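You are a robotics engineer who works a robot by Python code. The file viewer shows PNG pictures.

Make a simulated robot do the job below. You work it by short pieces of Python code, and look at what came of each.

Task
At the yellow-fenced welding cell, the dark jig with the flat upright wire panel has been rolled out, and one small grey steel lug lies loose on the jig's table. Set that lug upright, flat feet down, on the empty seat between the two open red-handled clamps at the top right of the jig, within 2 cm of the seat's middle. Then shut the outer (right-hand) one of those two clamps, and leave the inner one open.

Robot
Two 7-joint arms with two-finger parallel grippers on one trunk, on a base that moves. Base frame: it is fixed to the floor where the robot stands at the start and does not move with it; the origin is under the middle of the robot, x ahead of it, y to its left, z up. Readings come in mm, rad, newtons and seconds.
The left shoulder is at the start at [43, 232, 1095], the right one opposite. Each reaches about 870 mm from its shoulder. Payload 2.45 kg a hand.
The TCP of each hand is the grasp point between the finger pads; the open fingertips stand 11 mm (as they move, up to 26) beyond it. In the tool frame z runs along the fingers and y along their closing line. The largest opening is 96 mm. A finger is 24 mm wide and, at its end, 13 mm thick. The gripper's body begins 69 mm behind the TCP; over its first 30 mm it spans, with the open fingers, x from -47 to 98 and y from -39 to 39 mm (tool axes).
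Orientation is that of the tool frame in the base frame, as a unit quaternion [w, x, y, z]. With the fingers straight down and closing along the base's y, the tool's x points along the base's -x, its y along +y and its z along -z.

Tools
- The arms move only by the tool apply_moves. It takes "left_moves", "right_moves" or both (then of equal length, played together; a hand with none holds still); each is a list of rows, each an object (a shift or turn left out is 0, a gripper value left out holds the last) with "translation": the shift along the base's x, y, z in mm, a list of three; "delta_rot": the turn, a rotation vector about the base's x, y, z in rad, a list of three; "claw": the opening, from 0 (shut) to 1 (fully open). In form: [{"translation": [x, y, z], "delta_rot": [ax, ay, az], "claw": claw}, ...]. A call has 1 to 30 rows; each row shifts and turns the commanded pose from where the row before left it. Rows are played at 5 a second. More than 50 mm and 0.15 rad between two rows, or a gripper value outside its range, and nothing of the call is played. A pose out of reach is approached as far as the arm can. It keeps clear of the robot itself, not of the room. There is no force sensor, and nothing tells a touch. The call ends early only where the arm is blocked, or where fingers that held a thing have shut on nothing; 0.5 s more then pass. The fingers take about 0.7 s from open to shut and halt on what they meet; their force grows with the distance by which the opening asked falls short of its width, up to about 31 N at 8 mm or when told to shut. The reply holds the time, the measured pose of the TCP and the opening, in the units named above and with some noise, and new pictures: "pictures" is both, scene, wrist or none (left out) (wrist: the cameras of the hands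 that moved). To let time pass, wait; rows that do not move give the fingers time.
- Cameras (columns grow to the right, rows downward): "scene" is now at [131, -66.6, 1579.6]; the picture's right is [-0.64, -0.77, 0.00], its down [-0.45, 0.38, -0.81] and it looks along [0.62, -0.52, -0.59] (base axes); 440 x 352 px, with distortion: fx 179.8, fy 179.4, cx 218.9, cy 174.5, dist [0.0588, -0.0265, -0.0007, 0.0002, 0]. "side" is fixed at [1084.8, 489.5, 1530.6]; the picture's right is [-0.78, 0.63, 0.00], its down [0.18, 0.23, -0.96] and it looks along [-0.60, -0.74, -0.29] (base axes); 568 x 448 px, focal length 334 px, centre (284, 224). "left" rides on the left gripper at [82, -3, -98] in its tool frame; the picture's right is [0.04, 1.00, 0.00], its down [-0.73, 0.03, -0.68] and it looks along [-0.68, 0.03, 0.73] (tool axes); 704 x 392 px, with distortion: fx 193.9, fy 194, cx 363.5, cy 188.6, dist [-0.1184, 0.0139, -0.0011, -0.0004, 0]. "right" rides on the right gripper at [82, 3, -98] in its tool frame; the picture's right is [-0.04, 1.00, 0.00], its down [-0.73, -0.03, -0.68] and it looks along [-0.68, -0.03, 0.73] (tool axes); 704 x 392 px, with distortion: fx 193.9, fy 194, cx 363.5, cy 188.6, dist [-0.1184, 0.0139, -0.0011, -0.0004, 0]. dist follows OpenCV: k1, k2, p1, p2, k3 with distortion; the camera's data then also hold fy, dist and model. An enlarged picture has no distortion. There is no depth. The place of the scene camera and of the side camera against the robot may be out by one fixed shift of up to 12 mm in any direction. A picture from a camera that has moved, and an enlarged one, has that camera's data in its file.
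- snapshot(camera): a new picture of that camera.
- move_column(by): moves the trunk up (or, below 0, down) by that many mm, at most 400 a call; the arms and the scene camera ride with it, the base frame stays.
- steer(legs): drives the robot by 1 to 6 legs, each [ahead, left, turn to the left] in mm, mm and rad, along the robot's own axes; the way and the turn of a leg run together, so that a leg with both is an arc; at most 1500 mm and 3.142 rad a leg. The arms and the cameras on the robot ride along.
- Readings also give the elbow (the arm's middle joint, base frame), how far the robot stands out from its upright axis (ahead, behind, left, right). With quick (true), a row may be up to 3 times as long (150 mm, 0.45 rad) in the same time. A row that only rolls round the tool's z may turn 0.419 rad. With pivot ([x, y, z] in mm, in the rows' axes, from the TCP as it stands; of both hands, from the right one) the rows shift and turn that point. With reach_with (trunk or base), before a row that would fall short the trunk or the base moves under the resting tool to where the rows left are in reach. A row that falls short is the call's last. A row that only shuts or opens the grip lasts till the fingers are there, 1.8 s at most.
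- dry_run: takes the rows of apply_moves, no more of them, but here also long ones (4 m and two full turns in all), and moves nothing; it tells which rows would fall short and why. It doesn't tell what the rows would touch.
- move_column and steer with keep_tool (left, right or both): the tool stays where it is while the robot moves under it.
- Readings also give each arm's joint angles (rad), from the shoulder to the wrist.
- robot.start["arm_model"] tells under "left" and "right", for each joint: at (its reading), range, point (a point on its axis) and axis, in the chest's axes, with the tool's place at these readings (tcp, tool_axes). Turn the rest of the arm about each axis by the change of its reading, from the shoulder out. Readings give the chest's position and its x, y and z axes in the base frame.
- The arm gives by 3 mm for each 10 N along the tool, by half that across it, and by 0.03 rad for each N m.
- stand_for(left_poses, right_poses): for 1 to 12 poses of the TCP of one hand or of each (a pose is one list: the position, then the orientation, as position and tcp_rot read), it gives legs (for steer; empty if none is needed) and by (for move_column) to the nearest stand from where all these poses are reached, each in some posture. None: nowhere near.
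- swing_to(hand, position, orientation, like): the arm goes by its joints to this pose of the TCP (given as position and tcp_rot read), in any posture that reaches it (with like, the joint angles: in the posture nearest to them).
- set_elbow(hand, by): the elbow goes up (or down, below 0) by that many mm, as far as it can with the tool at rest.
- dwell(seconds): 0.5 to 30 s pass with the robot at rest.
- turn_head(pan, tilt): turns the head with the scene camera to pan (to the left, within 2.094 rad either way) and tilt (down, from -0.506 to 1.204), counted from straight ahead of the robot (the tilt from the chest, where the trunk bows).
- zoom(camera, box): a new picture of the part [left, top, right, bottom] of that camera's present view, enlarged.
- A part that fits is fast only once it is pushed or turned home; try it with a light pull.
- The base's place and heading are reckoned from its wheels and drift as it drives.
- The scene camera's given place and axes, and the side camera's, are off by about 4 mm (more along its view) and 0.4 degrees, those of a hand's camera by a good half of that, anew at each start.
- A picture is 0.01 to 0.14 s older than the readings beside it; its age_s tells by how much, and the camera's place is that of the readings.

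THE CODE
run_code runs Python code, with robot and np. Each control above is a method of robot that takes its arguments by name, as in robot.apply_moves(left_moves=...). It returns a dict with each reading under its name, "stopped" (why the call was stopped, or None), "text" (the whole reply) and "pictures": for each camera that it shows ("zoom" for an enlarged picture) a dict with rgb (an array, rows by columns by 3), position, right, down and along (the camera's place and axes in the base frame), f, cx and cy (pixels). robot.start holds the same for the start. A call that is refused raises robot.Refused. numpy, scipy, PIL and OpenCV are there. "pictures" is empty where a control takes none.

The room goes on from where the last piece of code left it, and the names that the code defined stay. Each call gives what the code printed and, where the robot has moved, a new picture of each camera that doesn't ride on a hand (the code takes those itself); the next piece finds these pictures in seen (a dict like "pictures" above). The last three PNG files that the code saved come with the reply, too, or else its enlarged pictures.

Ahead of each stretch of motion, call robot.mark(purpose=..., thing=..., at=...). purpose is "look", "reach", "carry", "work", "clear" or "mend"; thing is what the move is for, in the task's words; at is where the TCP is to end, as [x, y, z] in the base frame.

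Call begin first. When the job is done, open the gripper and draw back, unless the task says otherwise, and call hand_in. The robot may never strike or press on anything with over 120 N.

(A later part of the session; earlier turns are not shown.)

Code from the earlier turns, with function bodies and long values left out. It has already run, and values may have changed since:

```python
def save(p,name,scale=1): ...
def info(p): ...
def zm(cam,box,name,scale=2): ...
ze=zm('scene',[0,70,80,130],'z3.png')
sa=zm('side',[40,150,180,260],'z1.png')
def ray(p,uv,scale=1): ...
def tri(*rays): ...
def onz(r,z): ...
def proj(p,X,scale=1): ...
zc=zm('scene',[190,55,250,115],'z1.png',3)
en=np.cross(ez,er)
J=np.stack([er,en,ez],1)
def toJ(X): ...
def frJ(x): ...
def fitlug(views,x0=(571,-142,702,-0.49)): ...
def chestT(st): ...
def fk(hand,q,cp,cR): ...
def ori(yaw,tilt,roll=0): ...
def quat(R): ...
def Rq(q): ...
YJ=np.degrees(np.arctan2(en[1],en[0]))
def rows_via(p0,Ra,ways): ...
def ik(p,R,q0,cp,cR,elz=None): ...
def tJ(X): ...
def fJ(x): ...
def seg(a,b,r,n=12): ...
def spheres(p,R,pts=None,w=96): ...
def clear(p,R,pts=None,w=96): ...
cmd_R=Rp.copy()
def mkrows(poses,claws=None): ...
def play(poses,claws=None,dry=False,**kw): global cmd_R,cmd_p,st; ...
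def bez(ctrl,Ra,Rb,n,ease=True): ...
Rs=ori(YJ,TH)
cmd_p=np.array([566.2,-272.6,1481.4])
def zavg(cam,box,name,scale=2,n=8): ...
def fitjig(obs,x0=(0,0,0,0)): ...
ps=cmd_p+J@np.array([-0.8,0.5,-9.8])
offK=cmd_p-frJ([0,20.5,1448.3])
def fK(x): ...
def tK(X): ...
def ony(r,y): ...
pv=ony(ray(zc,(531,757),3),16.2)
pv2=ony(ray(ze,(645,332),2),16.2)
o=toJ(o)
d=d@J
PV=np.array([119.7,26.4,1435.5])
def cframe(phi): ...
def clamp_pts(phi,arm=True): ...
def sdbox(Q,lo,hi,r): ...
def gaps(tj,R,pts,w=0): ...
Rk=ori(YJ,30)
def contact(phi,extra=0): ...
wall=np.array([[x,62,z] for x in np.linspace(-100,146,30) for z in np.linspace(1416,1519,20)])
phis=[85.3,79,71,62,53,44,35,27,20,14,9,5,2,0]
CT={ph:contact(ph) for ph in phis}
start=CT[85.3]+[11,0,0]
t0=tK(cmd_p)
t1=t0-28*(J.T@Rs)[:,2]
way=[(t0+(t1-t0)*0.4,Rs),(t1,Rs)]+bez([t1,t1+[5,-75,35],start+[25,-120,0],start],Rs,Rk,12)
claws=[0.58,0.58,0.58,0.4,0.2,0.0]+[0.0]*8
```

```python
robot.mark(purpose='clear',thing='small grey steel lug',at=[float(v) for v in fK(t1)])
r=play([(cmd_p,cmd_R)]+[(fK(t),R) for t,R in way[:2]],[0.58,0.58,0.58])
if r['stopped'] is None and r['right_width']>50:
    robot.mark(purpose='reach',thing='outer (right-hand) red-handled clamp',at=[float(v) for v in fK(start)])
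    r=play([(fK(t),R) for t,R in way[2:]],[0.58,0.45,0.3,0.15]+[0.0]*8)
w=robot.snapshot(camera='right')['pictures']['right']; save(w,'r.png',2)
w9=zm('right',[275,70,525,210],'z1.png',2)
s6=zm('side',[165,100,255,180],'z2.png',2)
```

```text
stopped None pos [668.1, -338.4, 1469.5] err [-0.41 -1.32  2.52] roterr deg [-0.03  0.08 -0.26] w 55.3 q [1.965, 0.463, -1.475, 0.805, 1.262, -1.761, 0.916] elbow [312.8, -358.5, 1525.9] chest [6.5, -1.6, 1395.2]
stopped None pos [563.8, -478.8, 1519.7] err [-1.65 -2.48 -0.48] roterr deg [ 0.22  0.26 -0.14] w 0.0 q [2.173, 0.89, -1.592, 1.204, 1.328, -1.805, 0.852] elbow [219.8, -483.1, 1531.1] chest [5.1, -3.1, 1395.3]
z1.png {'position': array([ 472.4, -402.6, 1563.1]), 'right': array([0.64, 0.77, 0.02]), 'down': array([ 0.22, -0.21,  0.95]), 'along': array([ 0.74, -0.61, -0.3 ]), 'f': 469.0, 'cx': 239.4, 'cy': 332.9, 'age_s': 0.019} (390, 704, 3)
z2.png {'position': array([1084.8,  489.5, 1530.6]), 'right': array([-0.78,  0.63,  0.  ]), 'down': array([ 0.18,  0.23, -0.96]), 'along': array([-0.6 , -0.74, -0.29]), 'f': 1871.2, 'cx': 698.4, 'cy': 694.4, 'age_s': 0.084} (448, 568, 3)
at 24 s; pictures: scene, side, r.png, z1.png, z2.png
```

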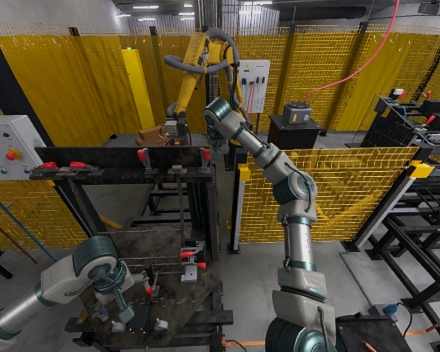

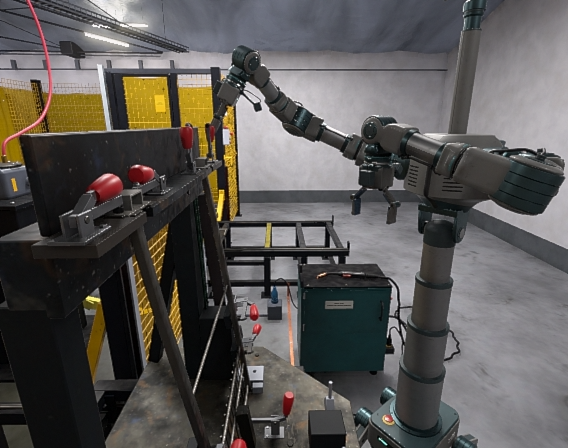

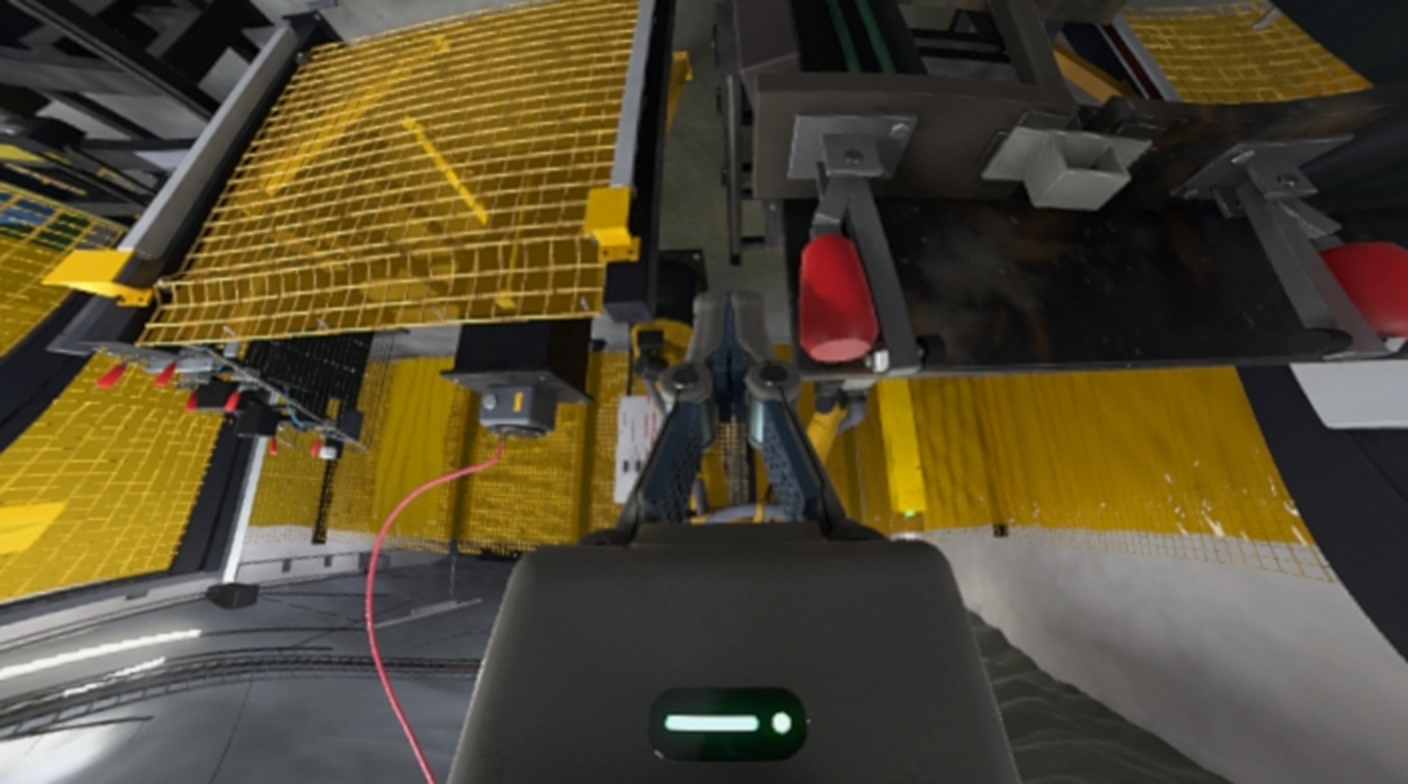

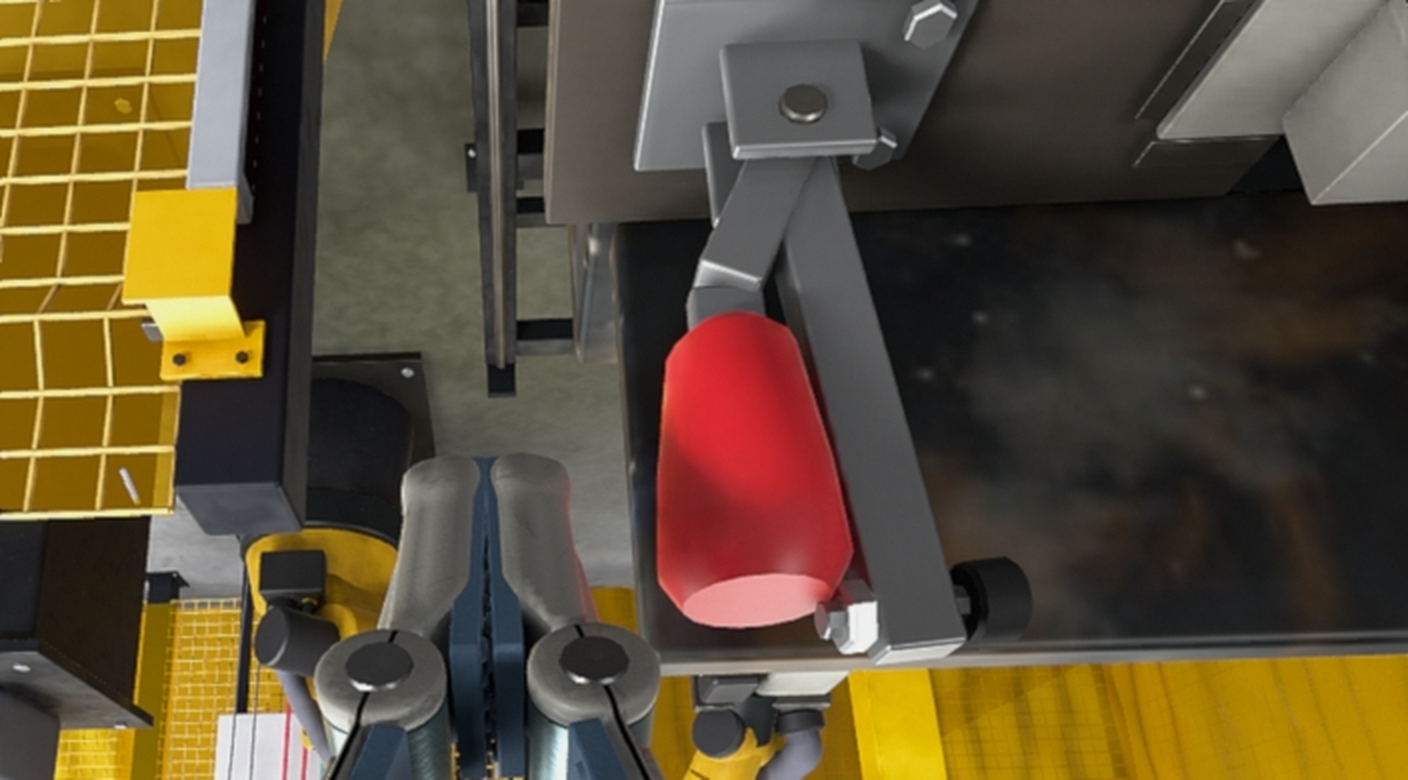

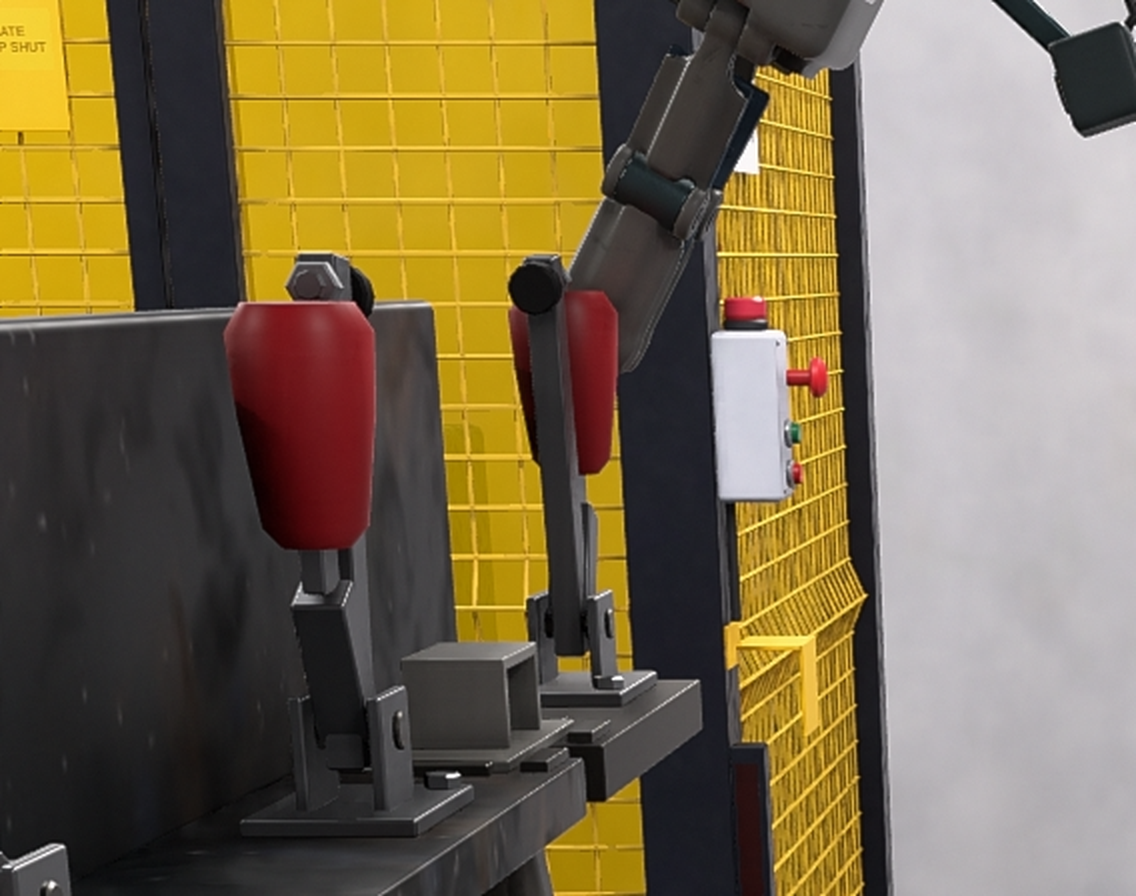

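```python
robot.mark(purpose='work',thing='outer (right-hand) red-handled clamp',at=[float(v) for v in fK(CT[0])])
r=play([(fK(CT[ph]),Rk) for ph in phis[:11]])
w10=zm('right',[240,70,490,210],'z1.png',2)
s7=zm('side',[165,115,245,180],'z2.png',2)
print(tK(r['right_position']),tK(cmd_p))
```

```text
stopped None pos [629.4, -386.7, 1496.2] err [-0.41  0.    0.23] roterr deg [ 0.05  0.09 -0.15] w 0.0 q [2.079, 0.658, -1.599, 1.07, 1.325, -1.74, 0.974] elbow [277.3, -417.3, 1538.9] chest [5.3, -1.8, 1396.4]
z1.png {'position': array([ 536.5, -310.8, 1539.7]), 'right': array([0.64, 0.77, 0.02]), 'down': array([ 0.22, -0.21,  0.95]), 'along': array([ 0.74, -0.61, -0.3 ]), 'f': 489.4, 'cx': 346.5, 'cy': 332.9, 'age_s': 0.045} (390, 704, 3)
z2.png {'position': array([1084.8,  489.5, 1530.6]), 'right': array([-0.78,  0.63,  0.  ]), 'down': array([ 0.18,  0.23, -0.96]), 'along': array([-0.6 , -0.74, -0.29]), 'f': 2303.0, 'cx': 828.5, 'cy': 751.3, 'age_s': 0.076} (448, 568, 3)
[  63.18    8.15 1502.9 ] [  62.92    8.47 1502.67]
at 27 s; pictures: scene, side, z1.png, z2.png
```

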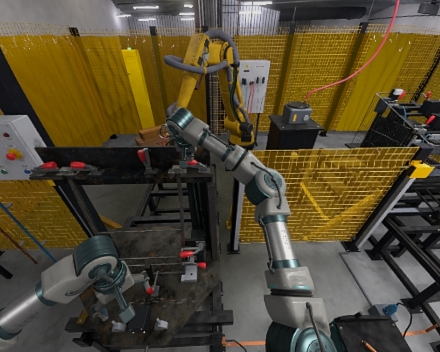

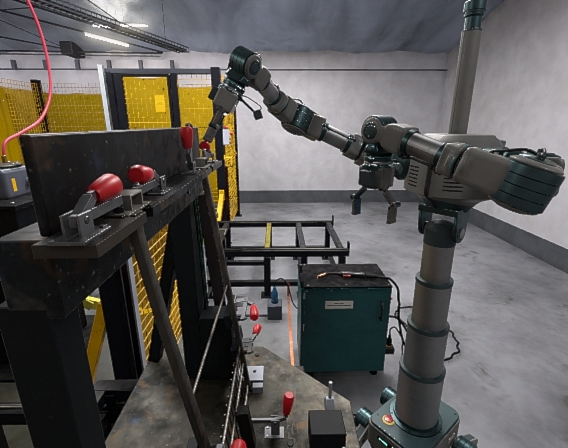

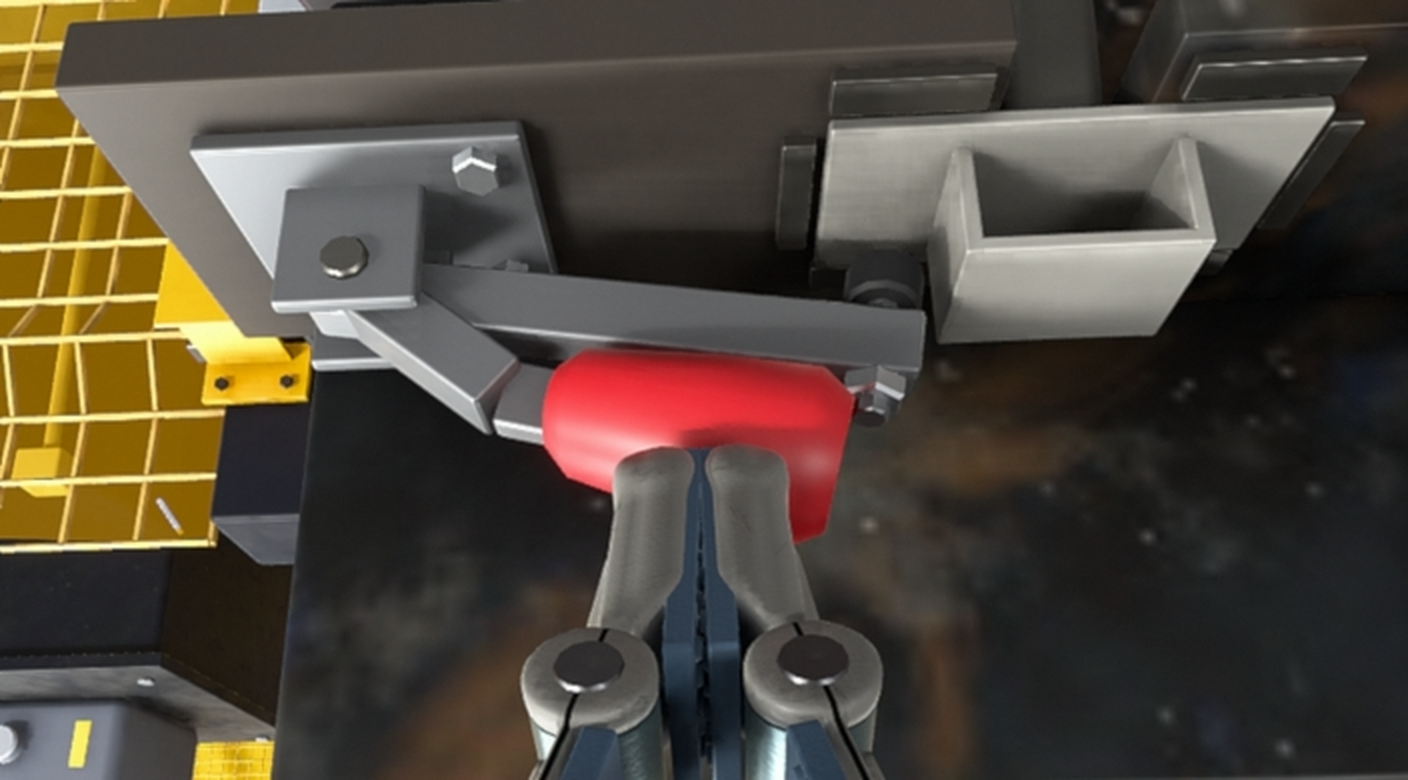

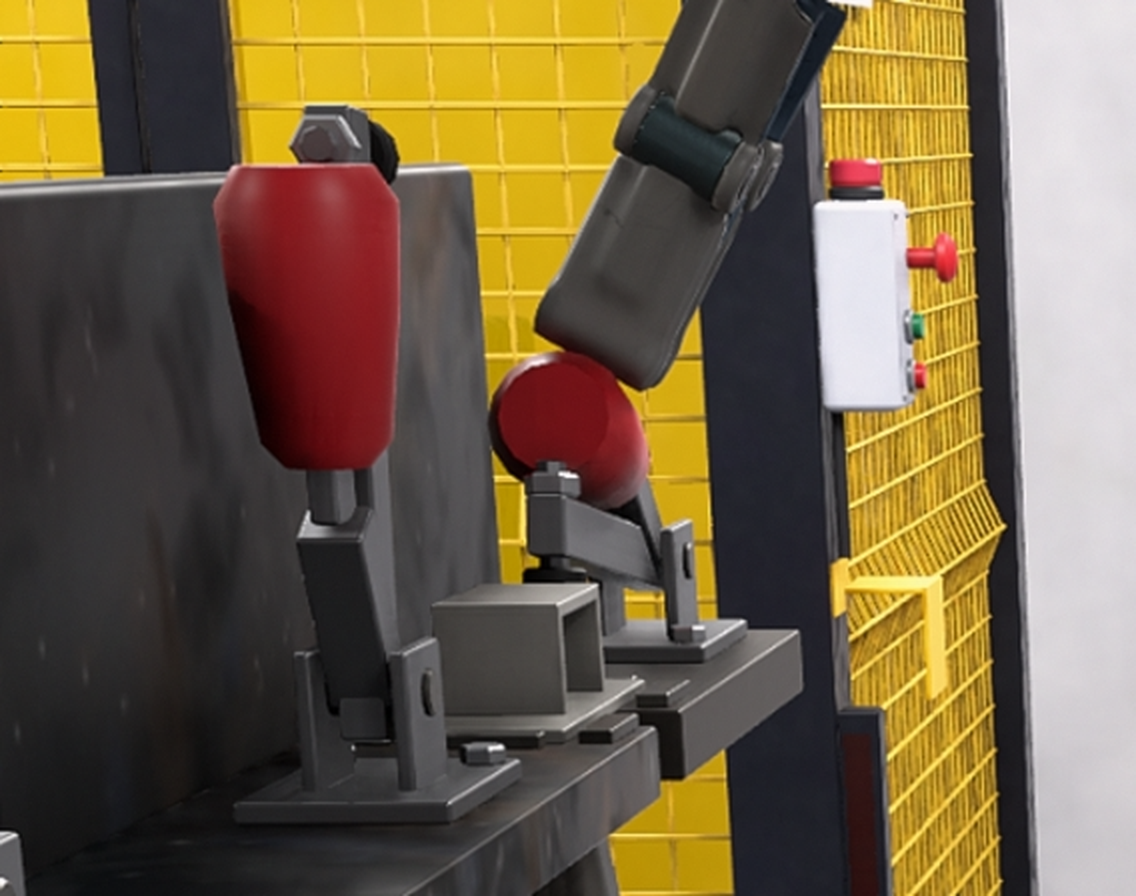

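```python
def armang(p,a,b):
    o,d1=ray(p,a,2); _,d2=ray(p,b,2); n=np.cross(d1,d2); t=np.cross(n,en)@J
    if t[0]>0: t=-t
    return np.degrees(np.arctan2(t[2],-t[0]))
print('arm angle',armang(w10,(428,265),(922,311)),'shelf',armang(w10,(60,89),(1012,42)))
fin=CT[0]+[-0.8,0,-4]
r=play([(fK(CT[5]),Rk),(fK(CT[2]),Rk),(fK(CT[0]+[0,0,-1]),Rk),(fK(fin),Rk)])
w11=zm('right',[240,70,490,210],'z1.png',2)
s8=zm('side',[165,115,245,180],'z2.png',2)
print(tK(r['right_position']),tK(cmd_p))
```

```text
arm angle 9.041288720904172 shelf -0.16852579603908113
stopped None pos [633.7, -379.4, 1484.9] err [-0.65  0.67  3.95] roterr deg [-0.03 -0.15 -0.17] w 0.0 q [2.079, 0.658, -1.641, 1.091, 1.347, -1.707, 1.004] elbow [275.0, -418.5, 1537.5] chest [5.4, -1.7, 1395.1]
z1.png {'position': array([ 541.9, -304.1, 1526.5]), 'right': array([0.64, 0.77, 0.02]), 'down': array([ 0.21, -0.21,  0.96]), 'along': array([ 0.74, -0.61, -0.29]), 'f': 489.4, 'cx': 346.5, 'cy': 332.9, 'age_s': 0.026} (390, 704, 3)
z2.png {'position': array([1084.8,  489.5, 1530.6]), 'right': array([-0.78,  0.63,  0.  ]), 'down': array([ 0.18,  0.23, -0.96]), 'along': array([-0.6 , -0.74, -0.29]), 'f': 2303.0, 'cx': 828.5, 'cy': 751.3, 'age_s': 0.091} (448, 568, 3)
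[  54.77    7.07 1491.6 ] [  54.9     8.   1487.65]
at 28 s; pictures: scene, side, z1.png, z2.png
```

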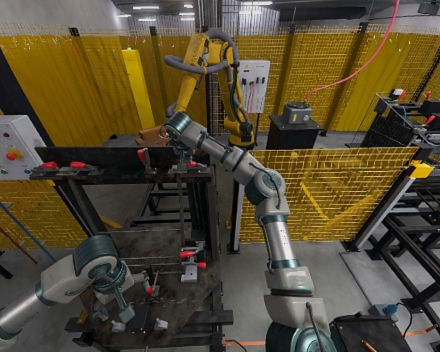

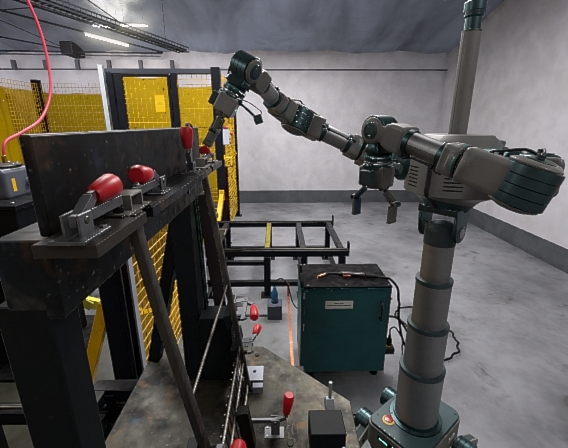

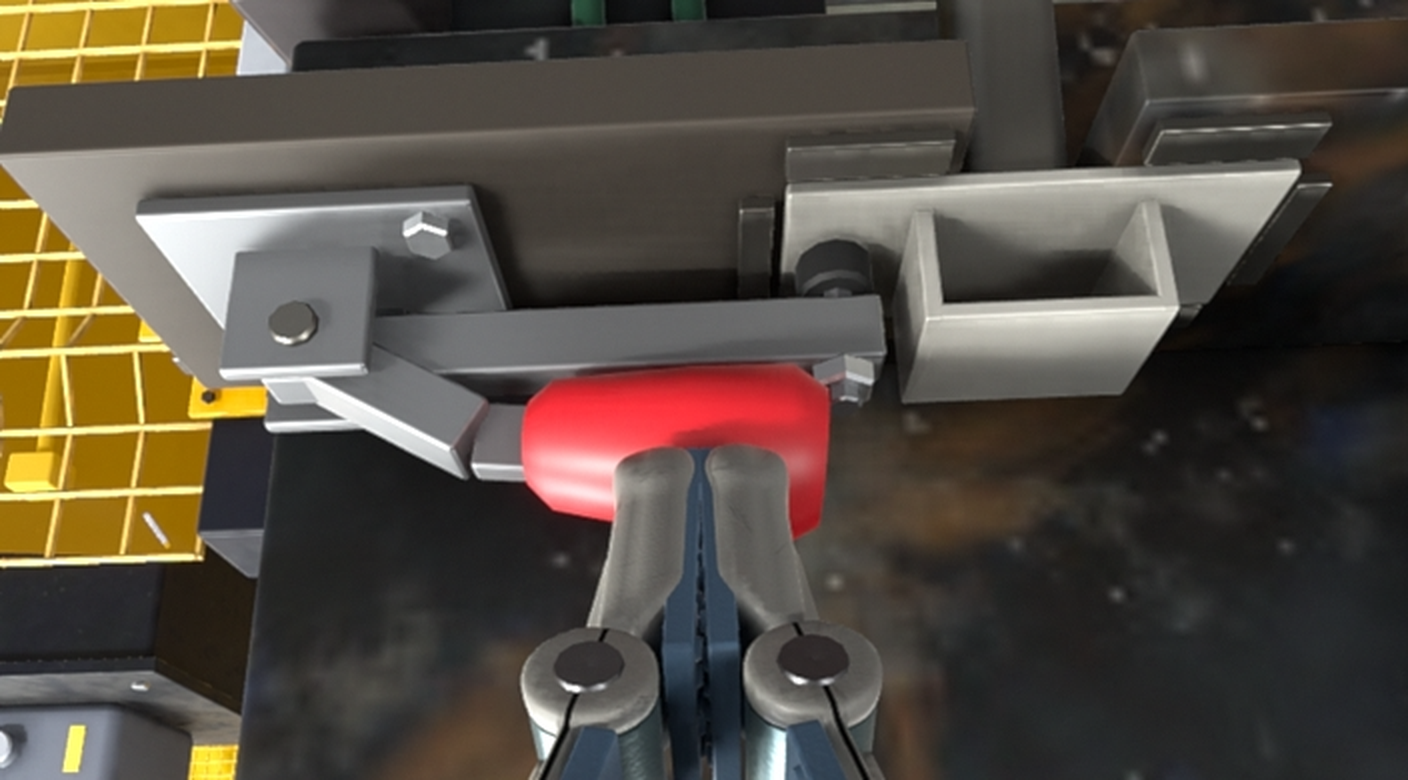

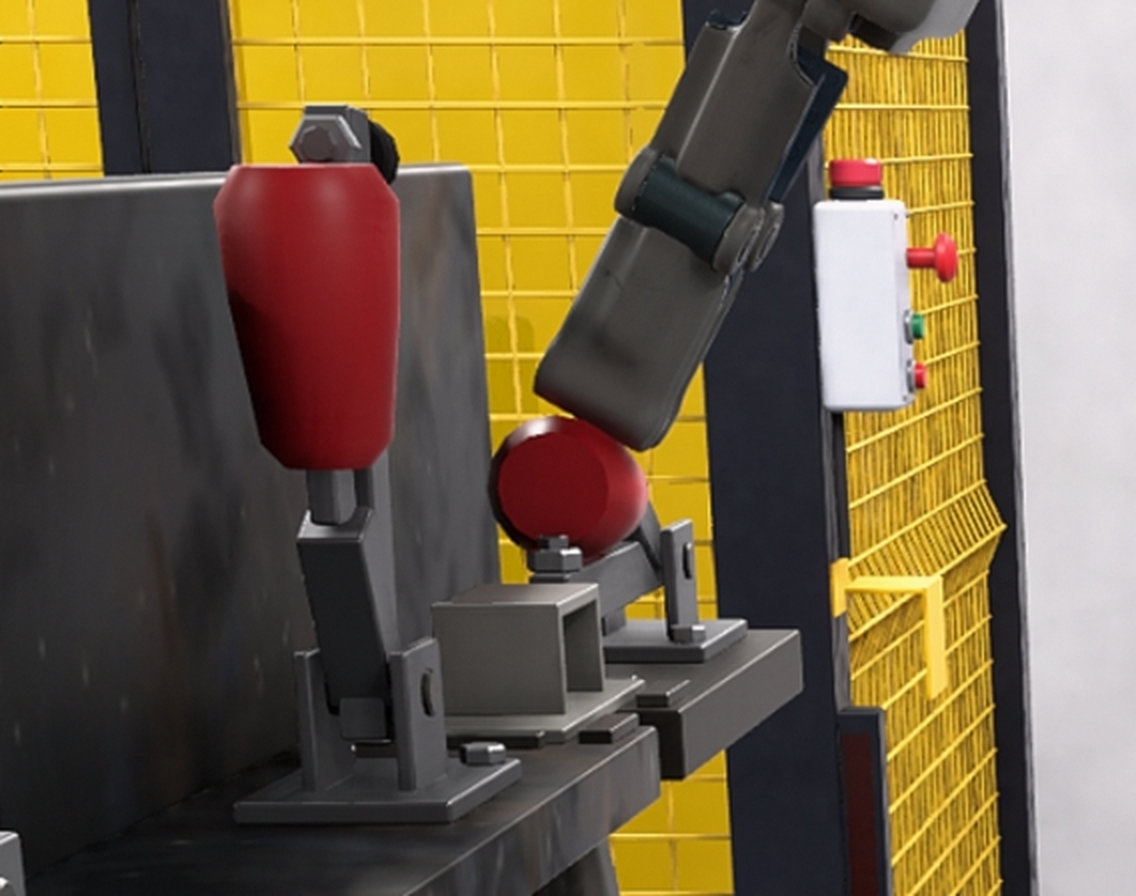

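```python
print('arm angle',armang(w11,(378,317),(880,295)))
end=np.array([85,-150,1505.])
Re=ori(YJ,38)
back=bez([fin,fin+[3,-15,55],end],Rk,Re,8)
poses=[(fK(t),R) for t,R in back]
d=play(poses,dry=True)
if 'every row is in reach' in d['text']:
    robot.mark(purpose='clear',thing='outer (right-hand) red-handled clamp',at=[float(v) for v in fK(end)])
    r=play(poses,[0,0,0.2,0.5,0.8,1,1,1])
    w12=zm('right',[290,110,540,250],'z1.png',2)
    s9=zm('side',[165,115,245,180],'z2.png',2)
    s10=zm('scene',[130,135,220,200],'z3.png',3)
```

```text
arm angle -0.02679025131574821
every row is in reach
stopped None pos [491.9, -307.2, 1497.8] err [ 0.87 -0.12 -0.5 ] roterr deg [ 0.28 -0.19  0.25] w 95.9 q [2.32, 0.85, -1.724, 1.826, 1.466, -1.841, 1.484] elbow [205.6, -469.3, 1563.8] chest [5.3, -1.4, 1395.4]
z1.png {'position': array([ 394.6, -230.1, 1526.6]), 'right': array([0.63, 0.77, 0.03]), 'down': array([ 0.1 , -0.13,  0.99]), 'along': array([ 0.77, -0.62, -0.16]), 'f': 471.4, 'cx': 197.3, 'cy': 218.9, 'age_s': 0.038} (390, 704, 3)
z2.png {'position': array([1084.8,  489.5, 1530.6]), 'right': array([-0.78,  0.63,  0.  ]), 'down': array([ 0.18,  0.23, -0.96]), 'along': array([-0.6 , -0.74, -0.29]), 'f': 2303.0, 'cx': 828.5, 'cy': 751.3, 'age_s': 0.069} (448, 568, 3)
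z3.png {'position': array([  61.1,  -66. , 1879.9]), 'right': array([-0.64, -0.77,  0.  ]), 'down': array([-0.45,  0.38, -0.81]), 'along': array([ 0.62, -0.52, -0.59]), 'f': 890.1, 'cx': 434.5, 'cy': 209.9, 'age_s': 0.034} (351, 440, 3)
at 30 s; pictures: scene, side, z1.png, z2.png, z3.png
```

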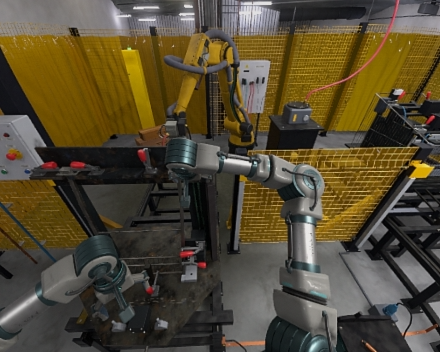

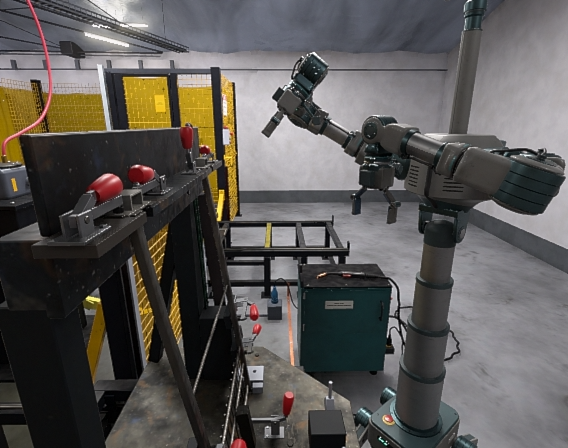

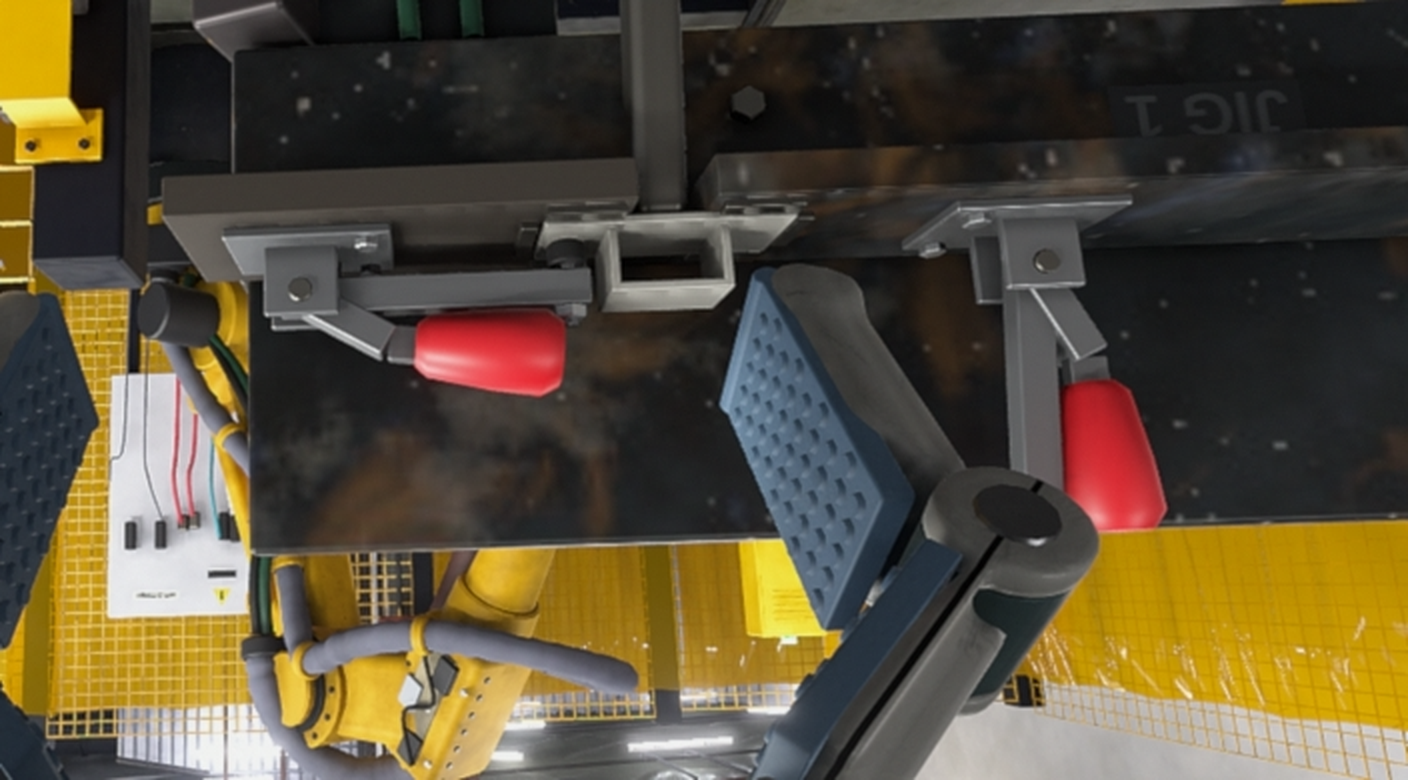

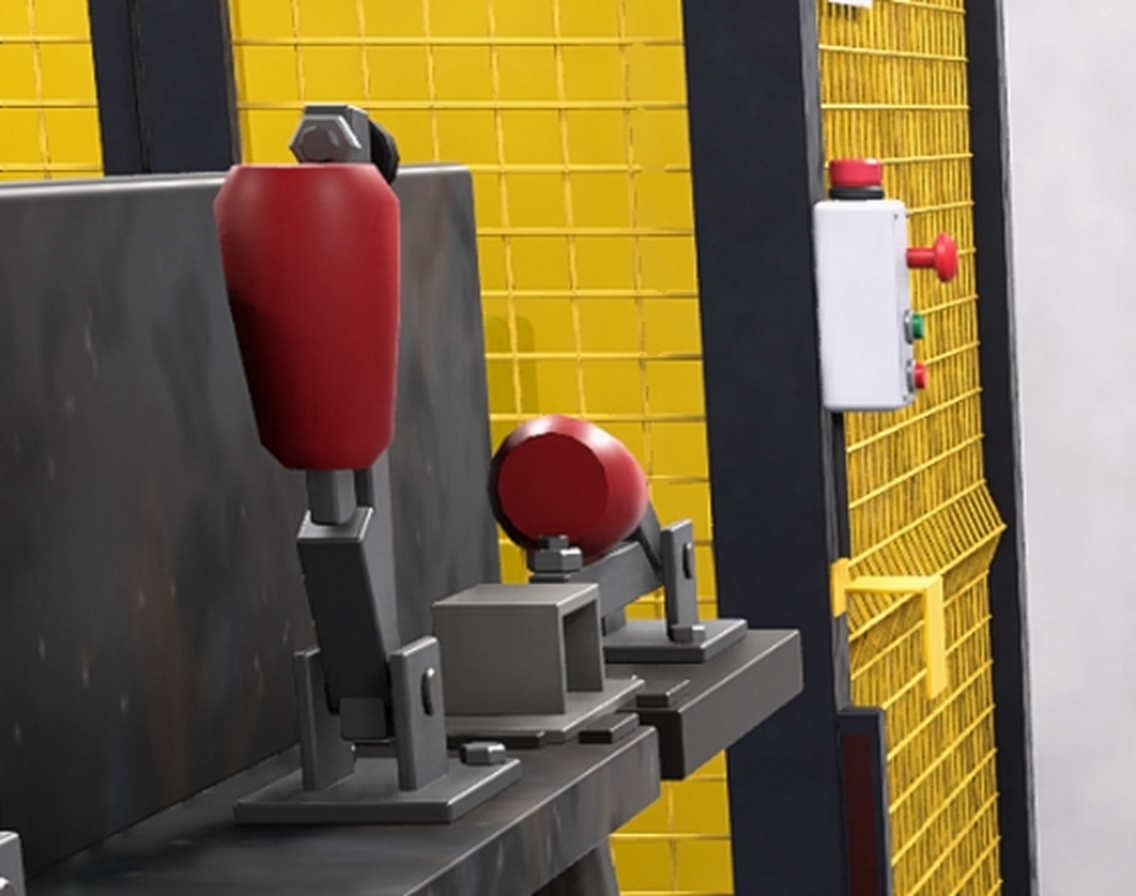

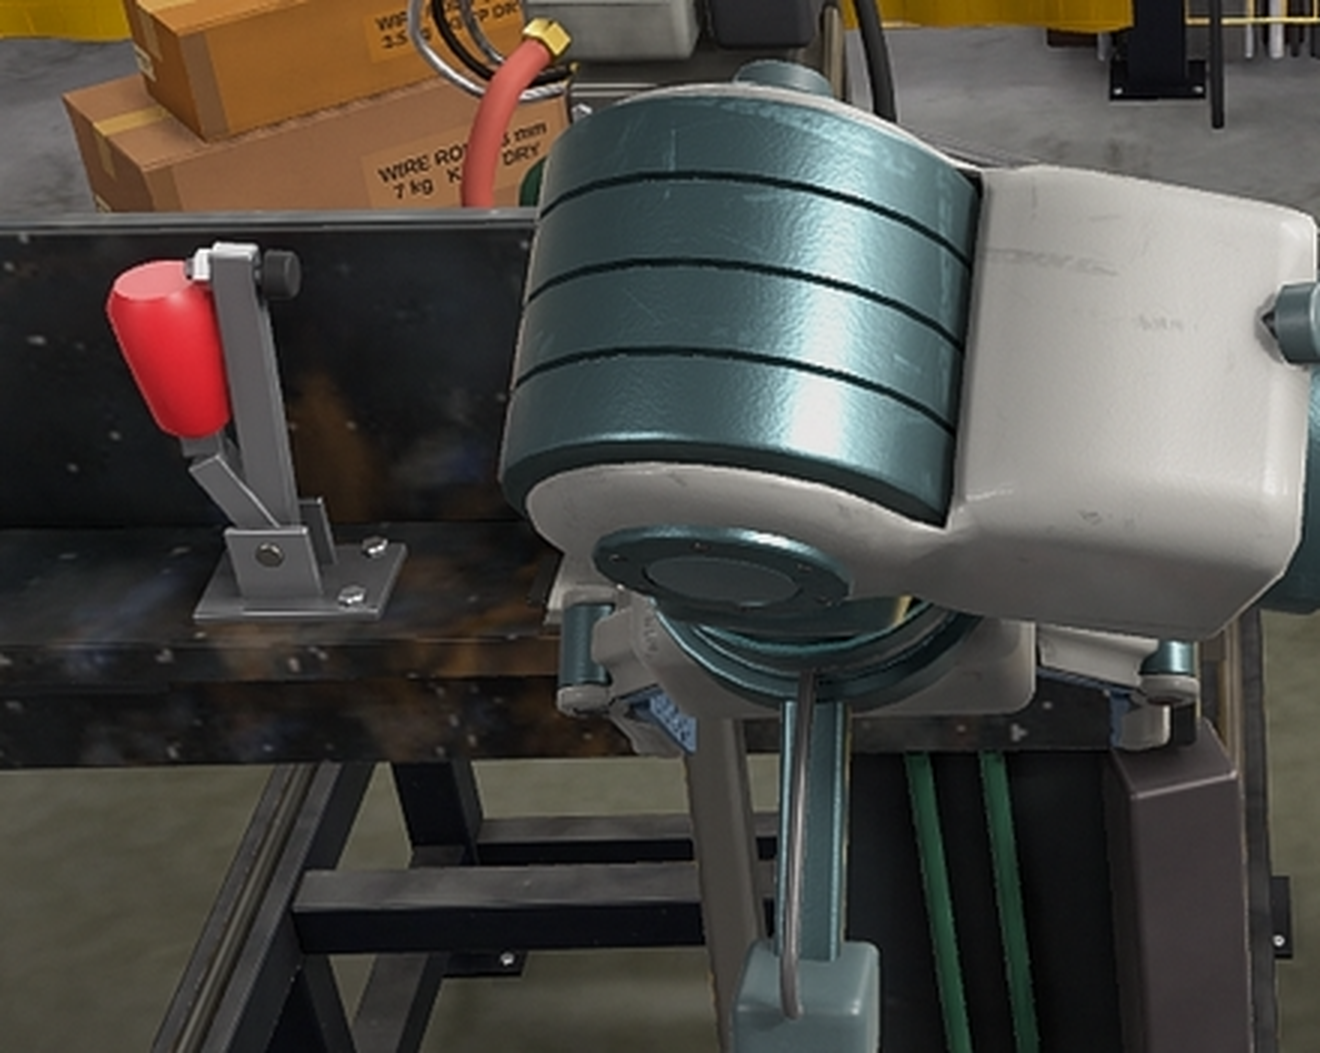

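Request:
hand_in()

```text
Handed in.
```

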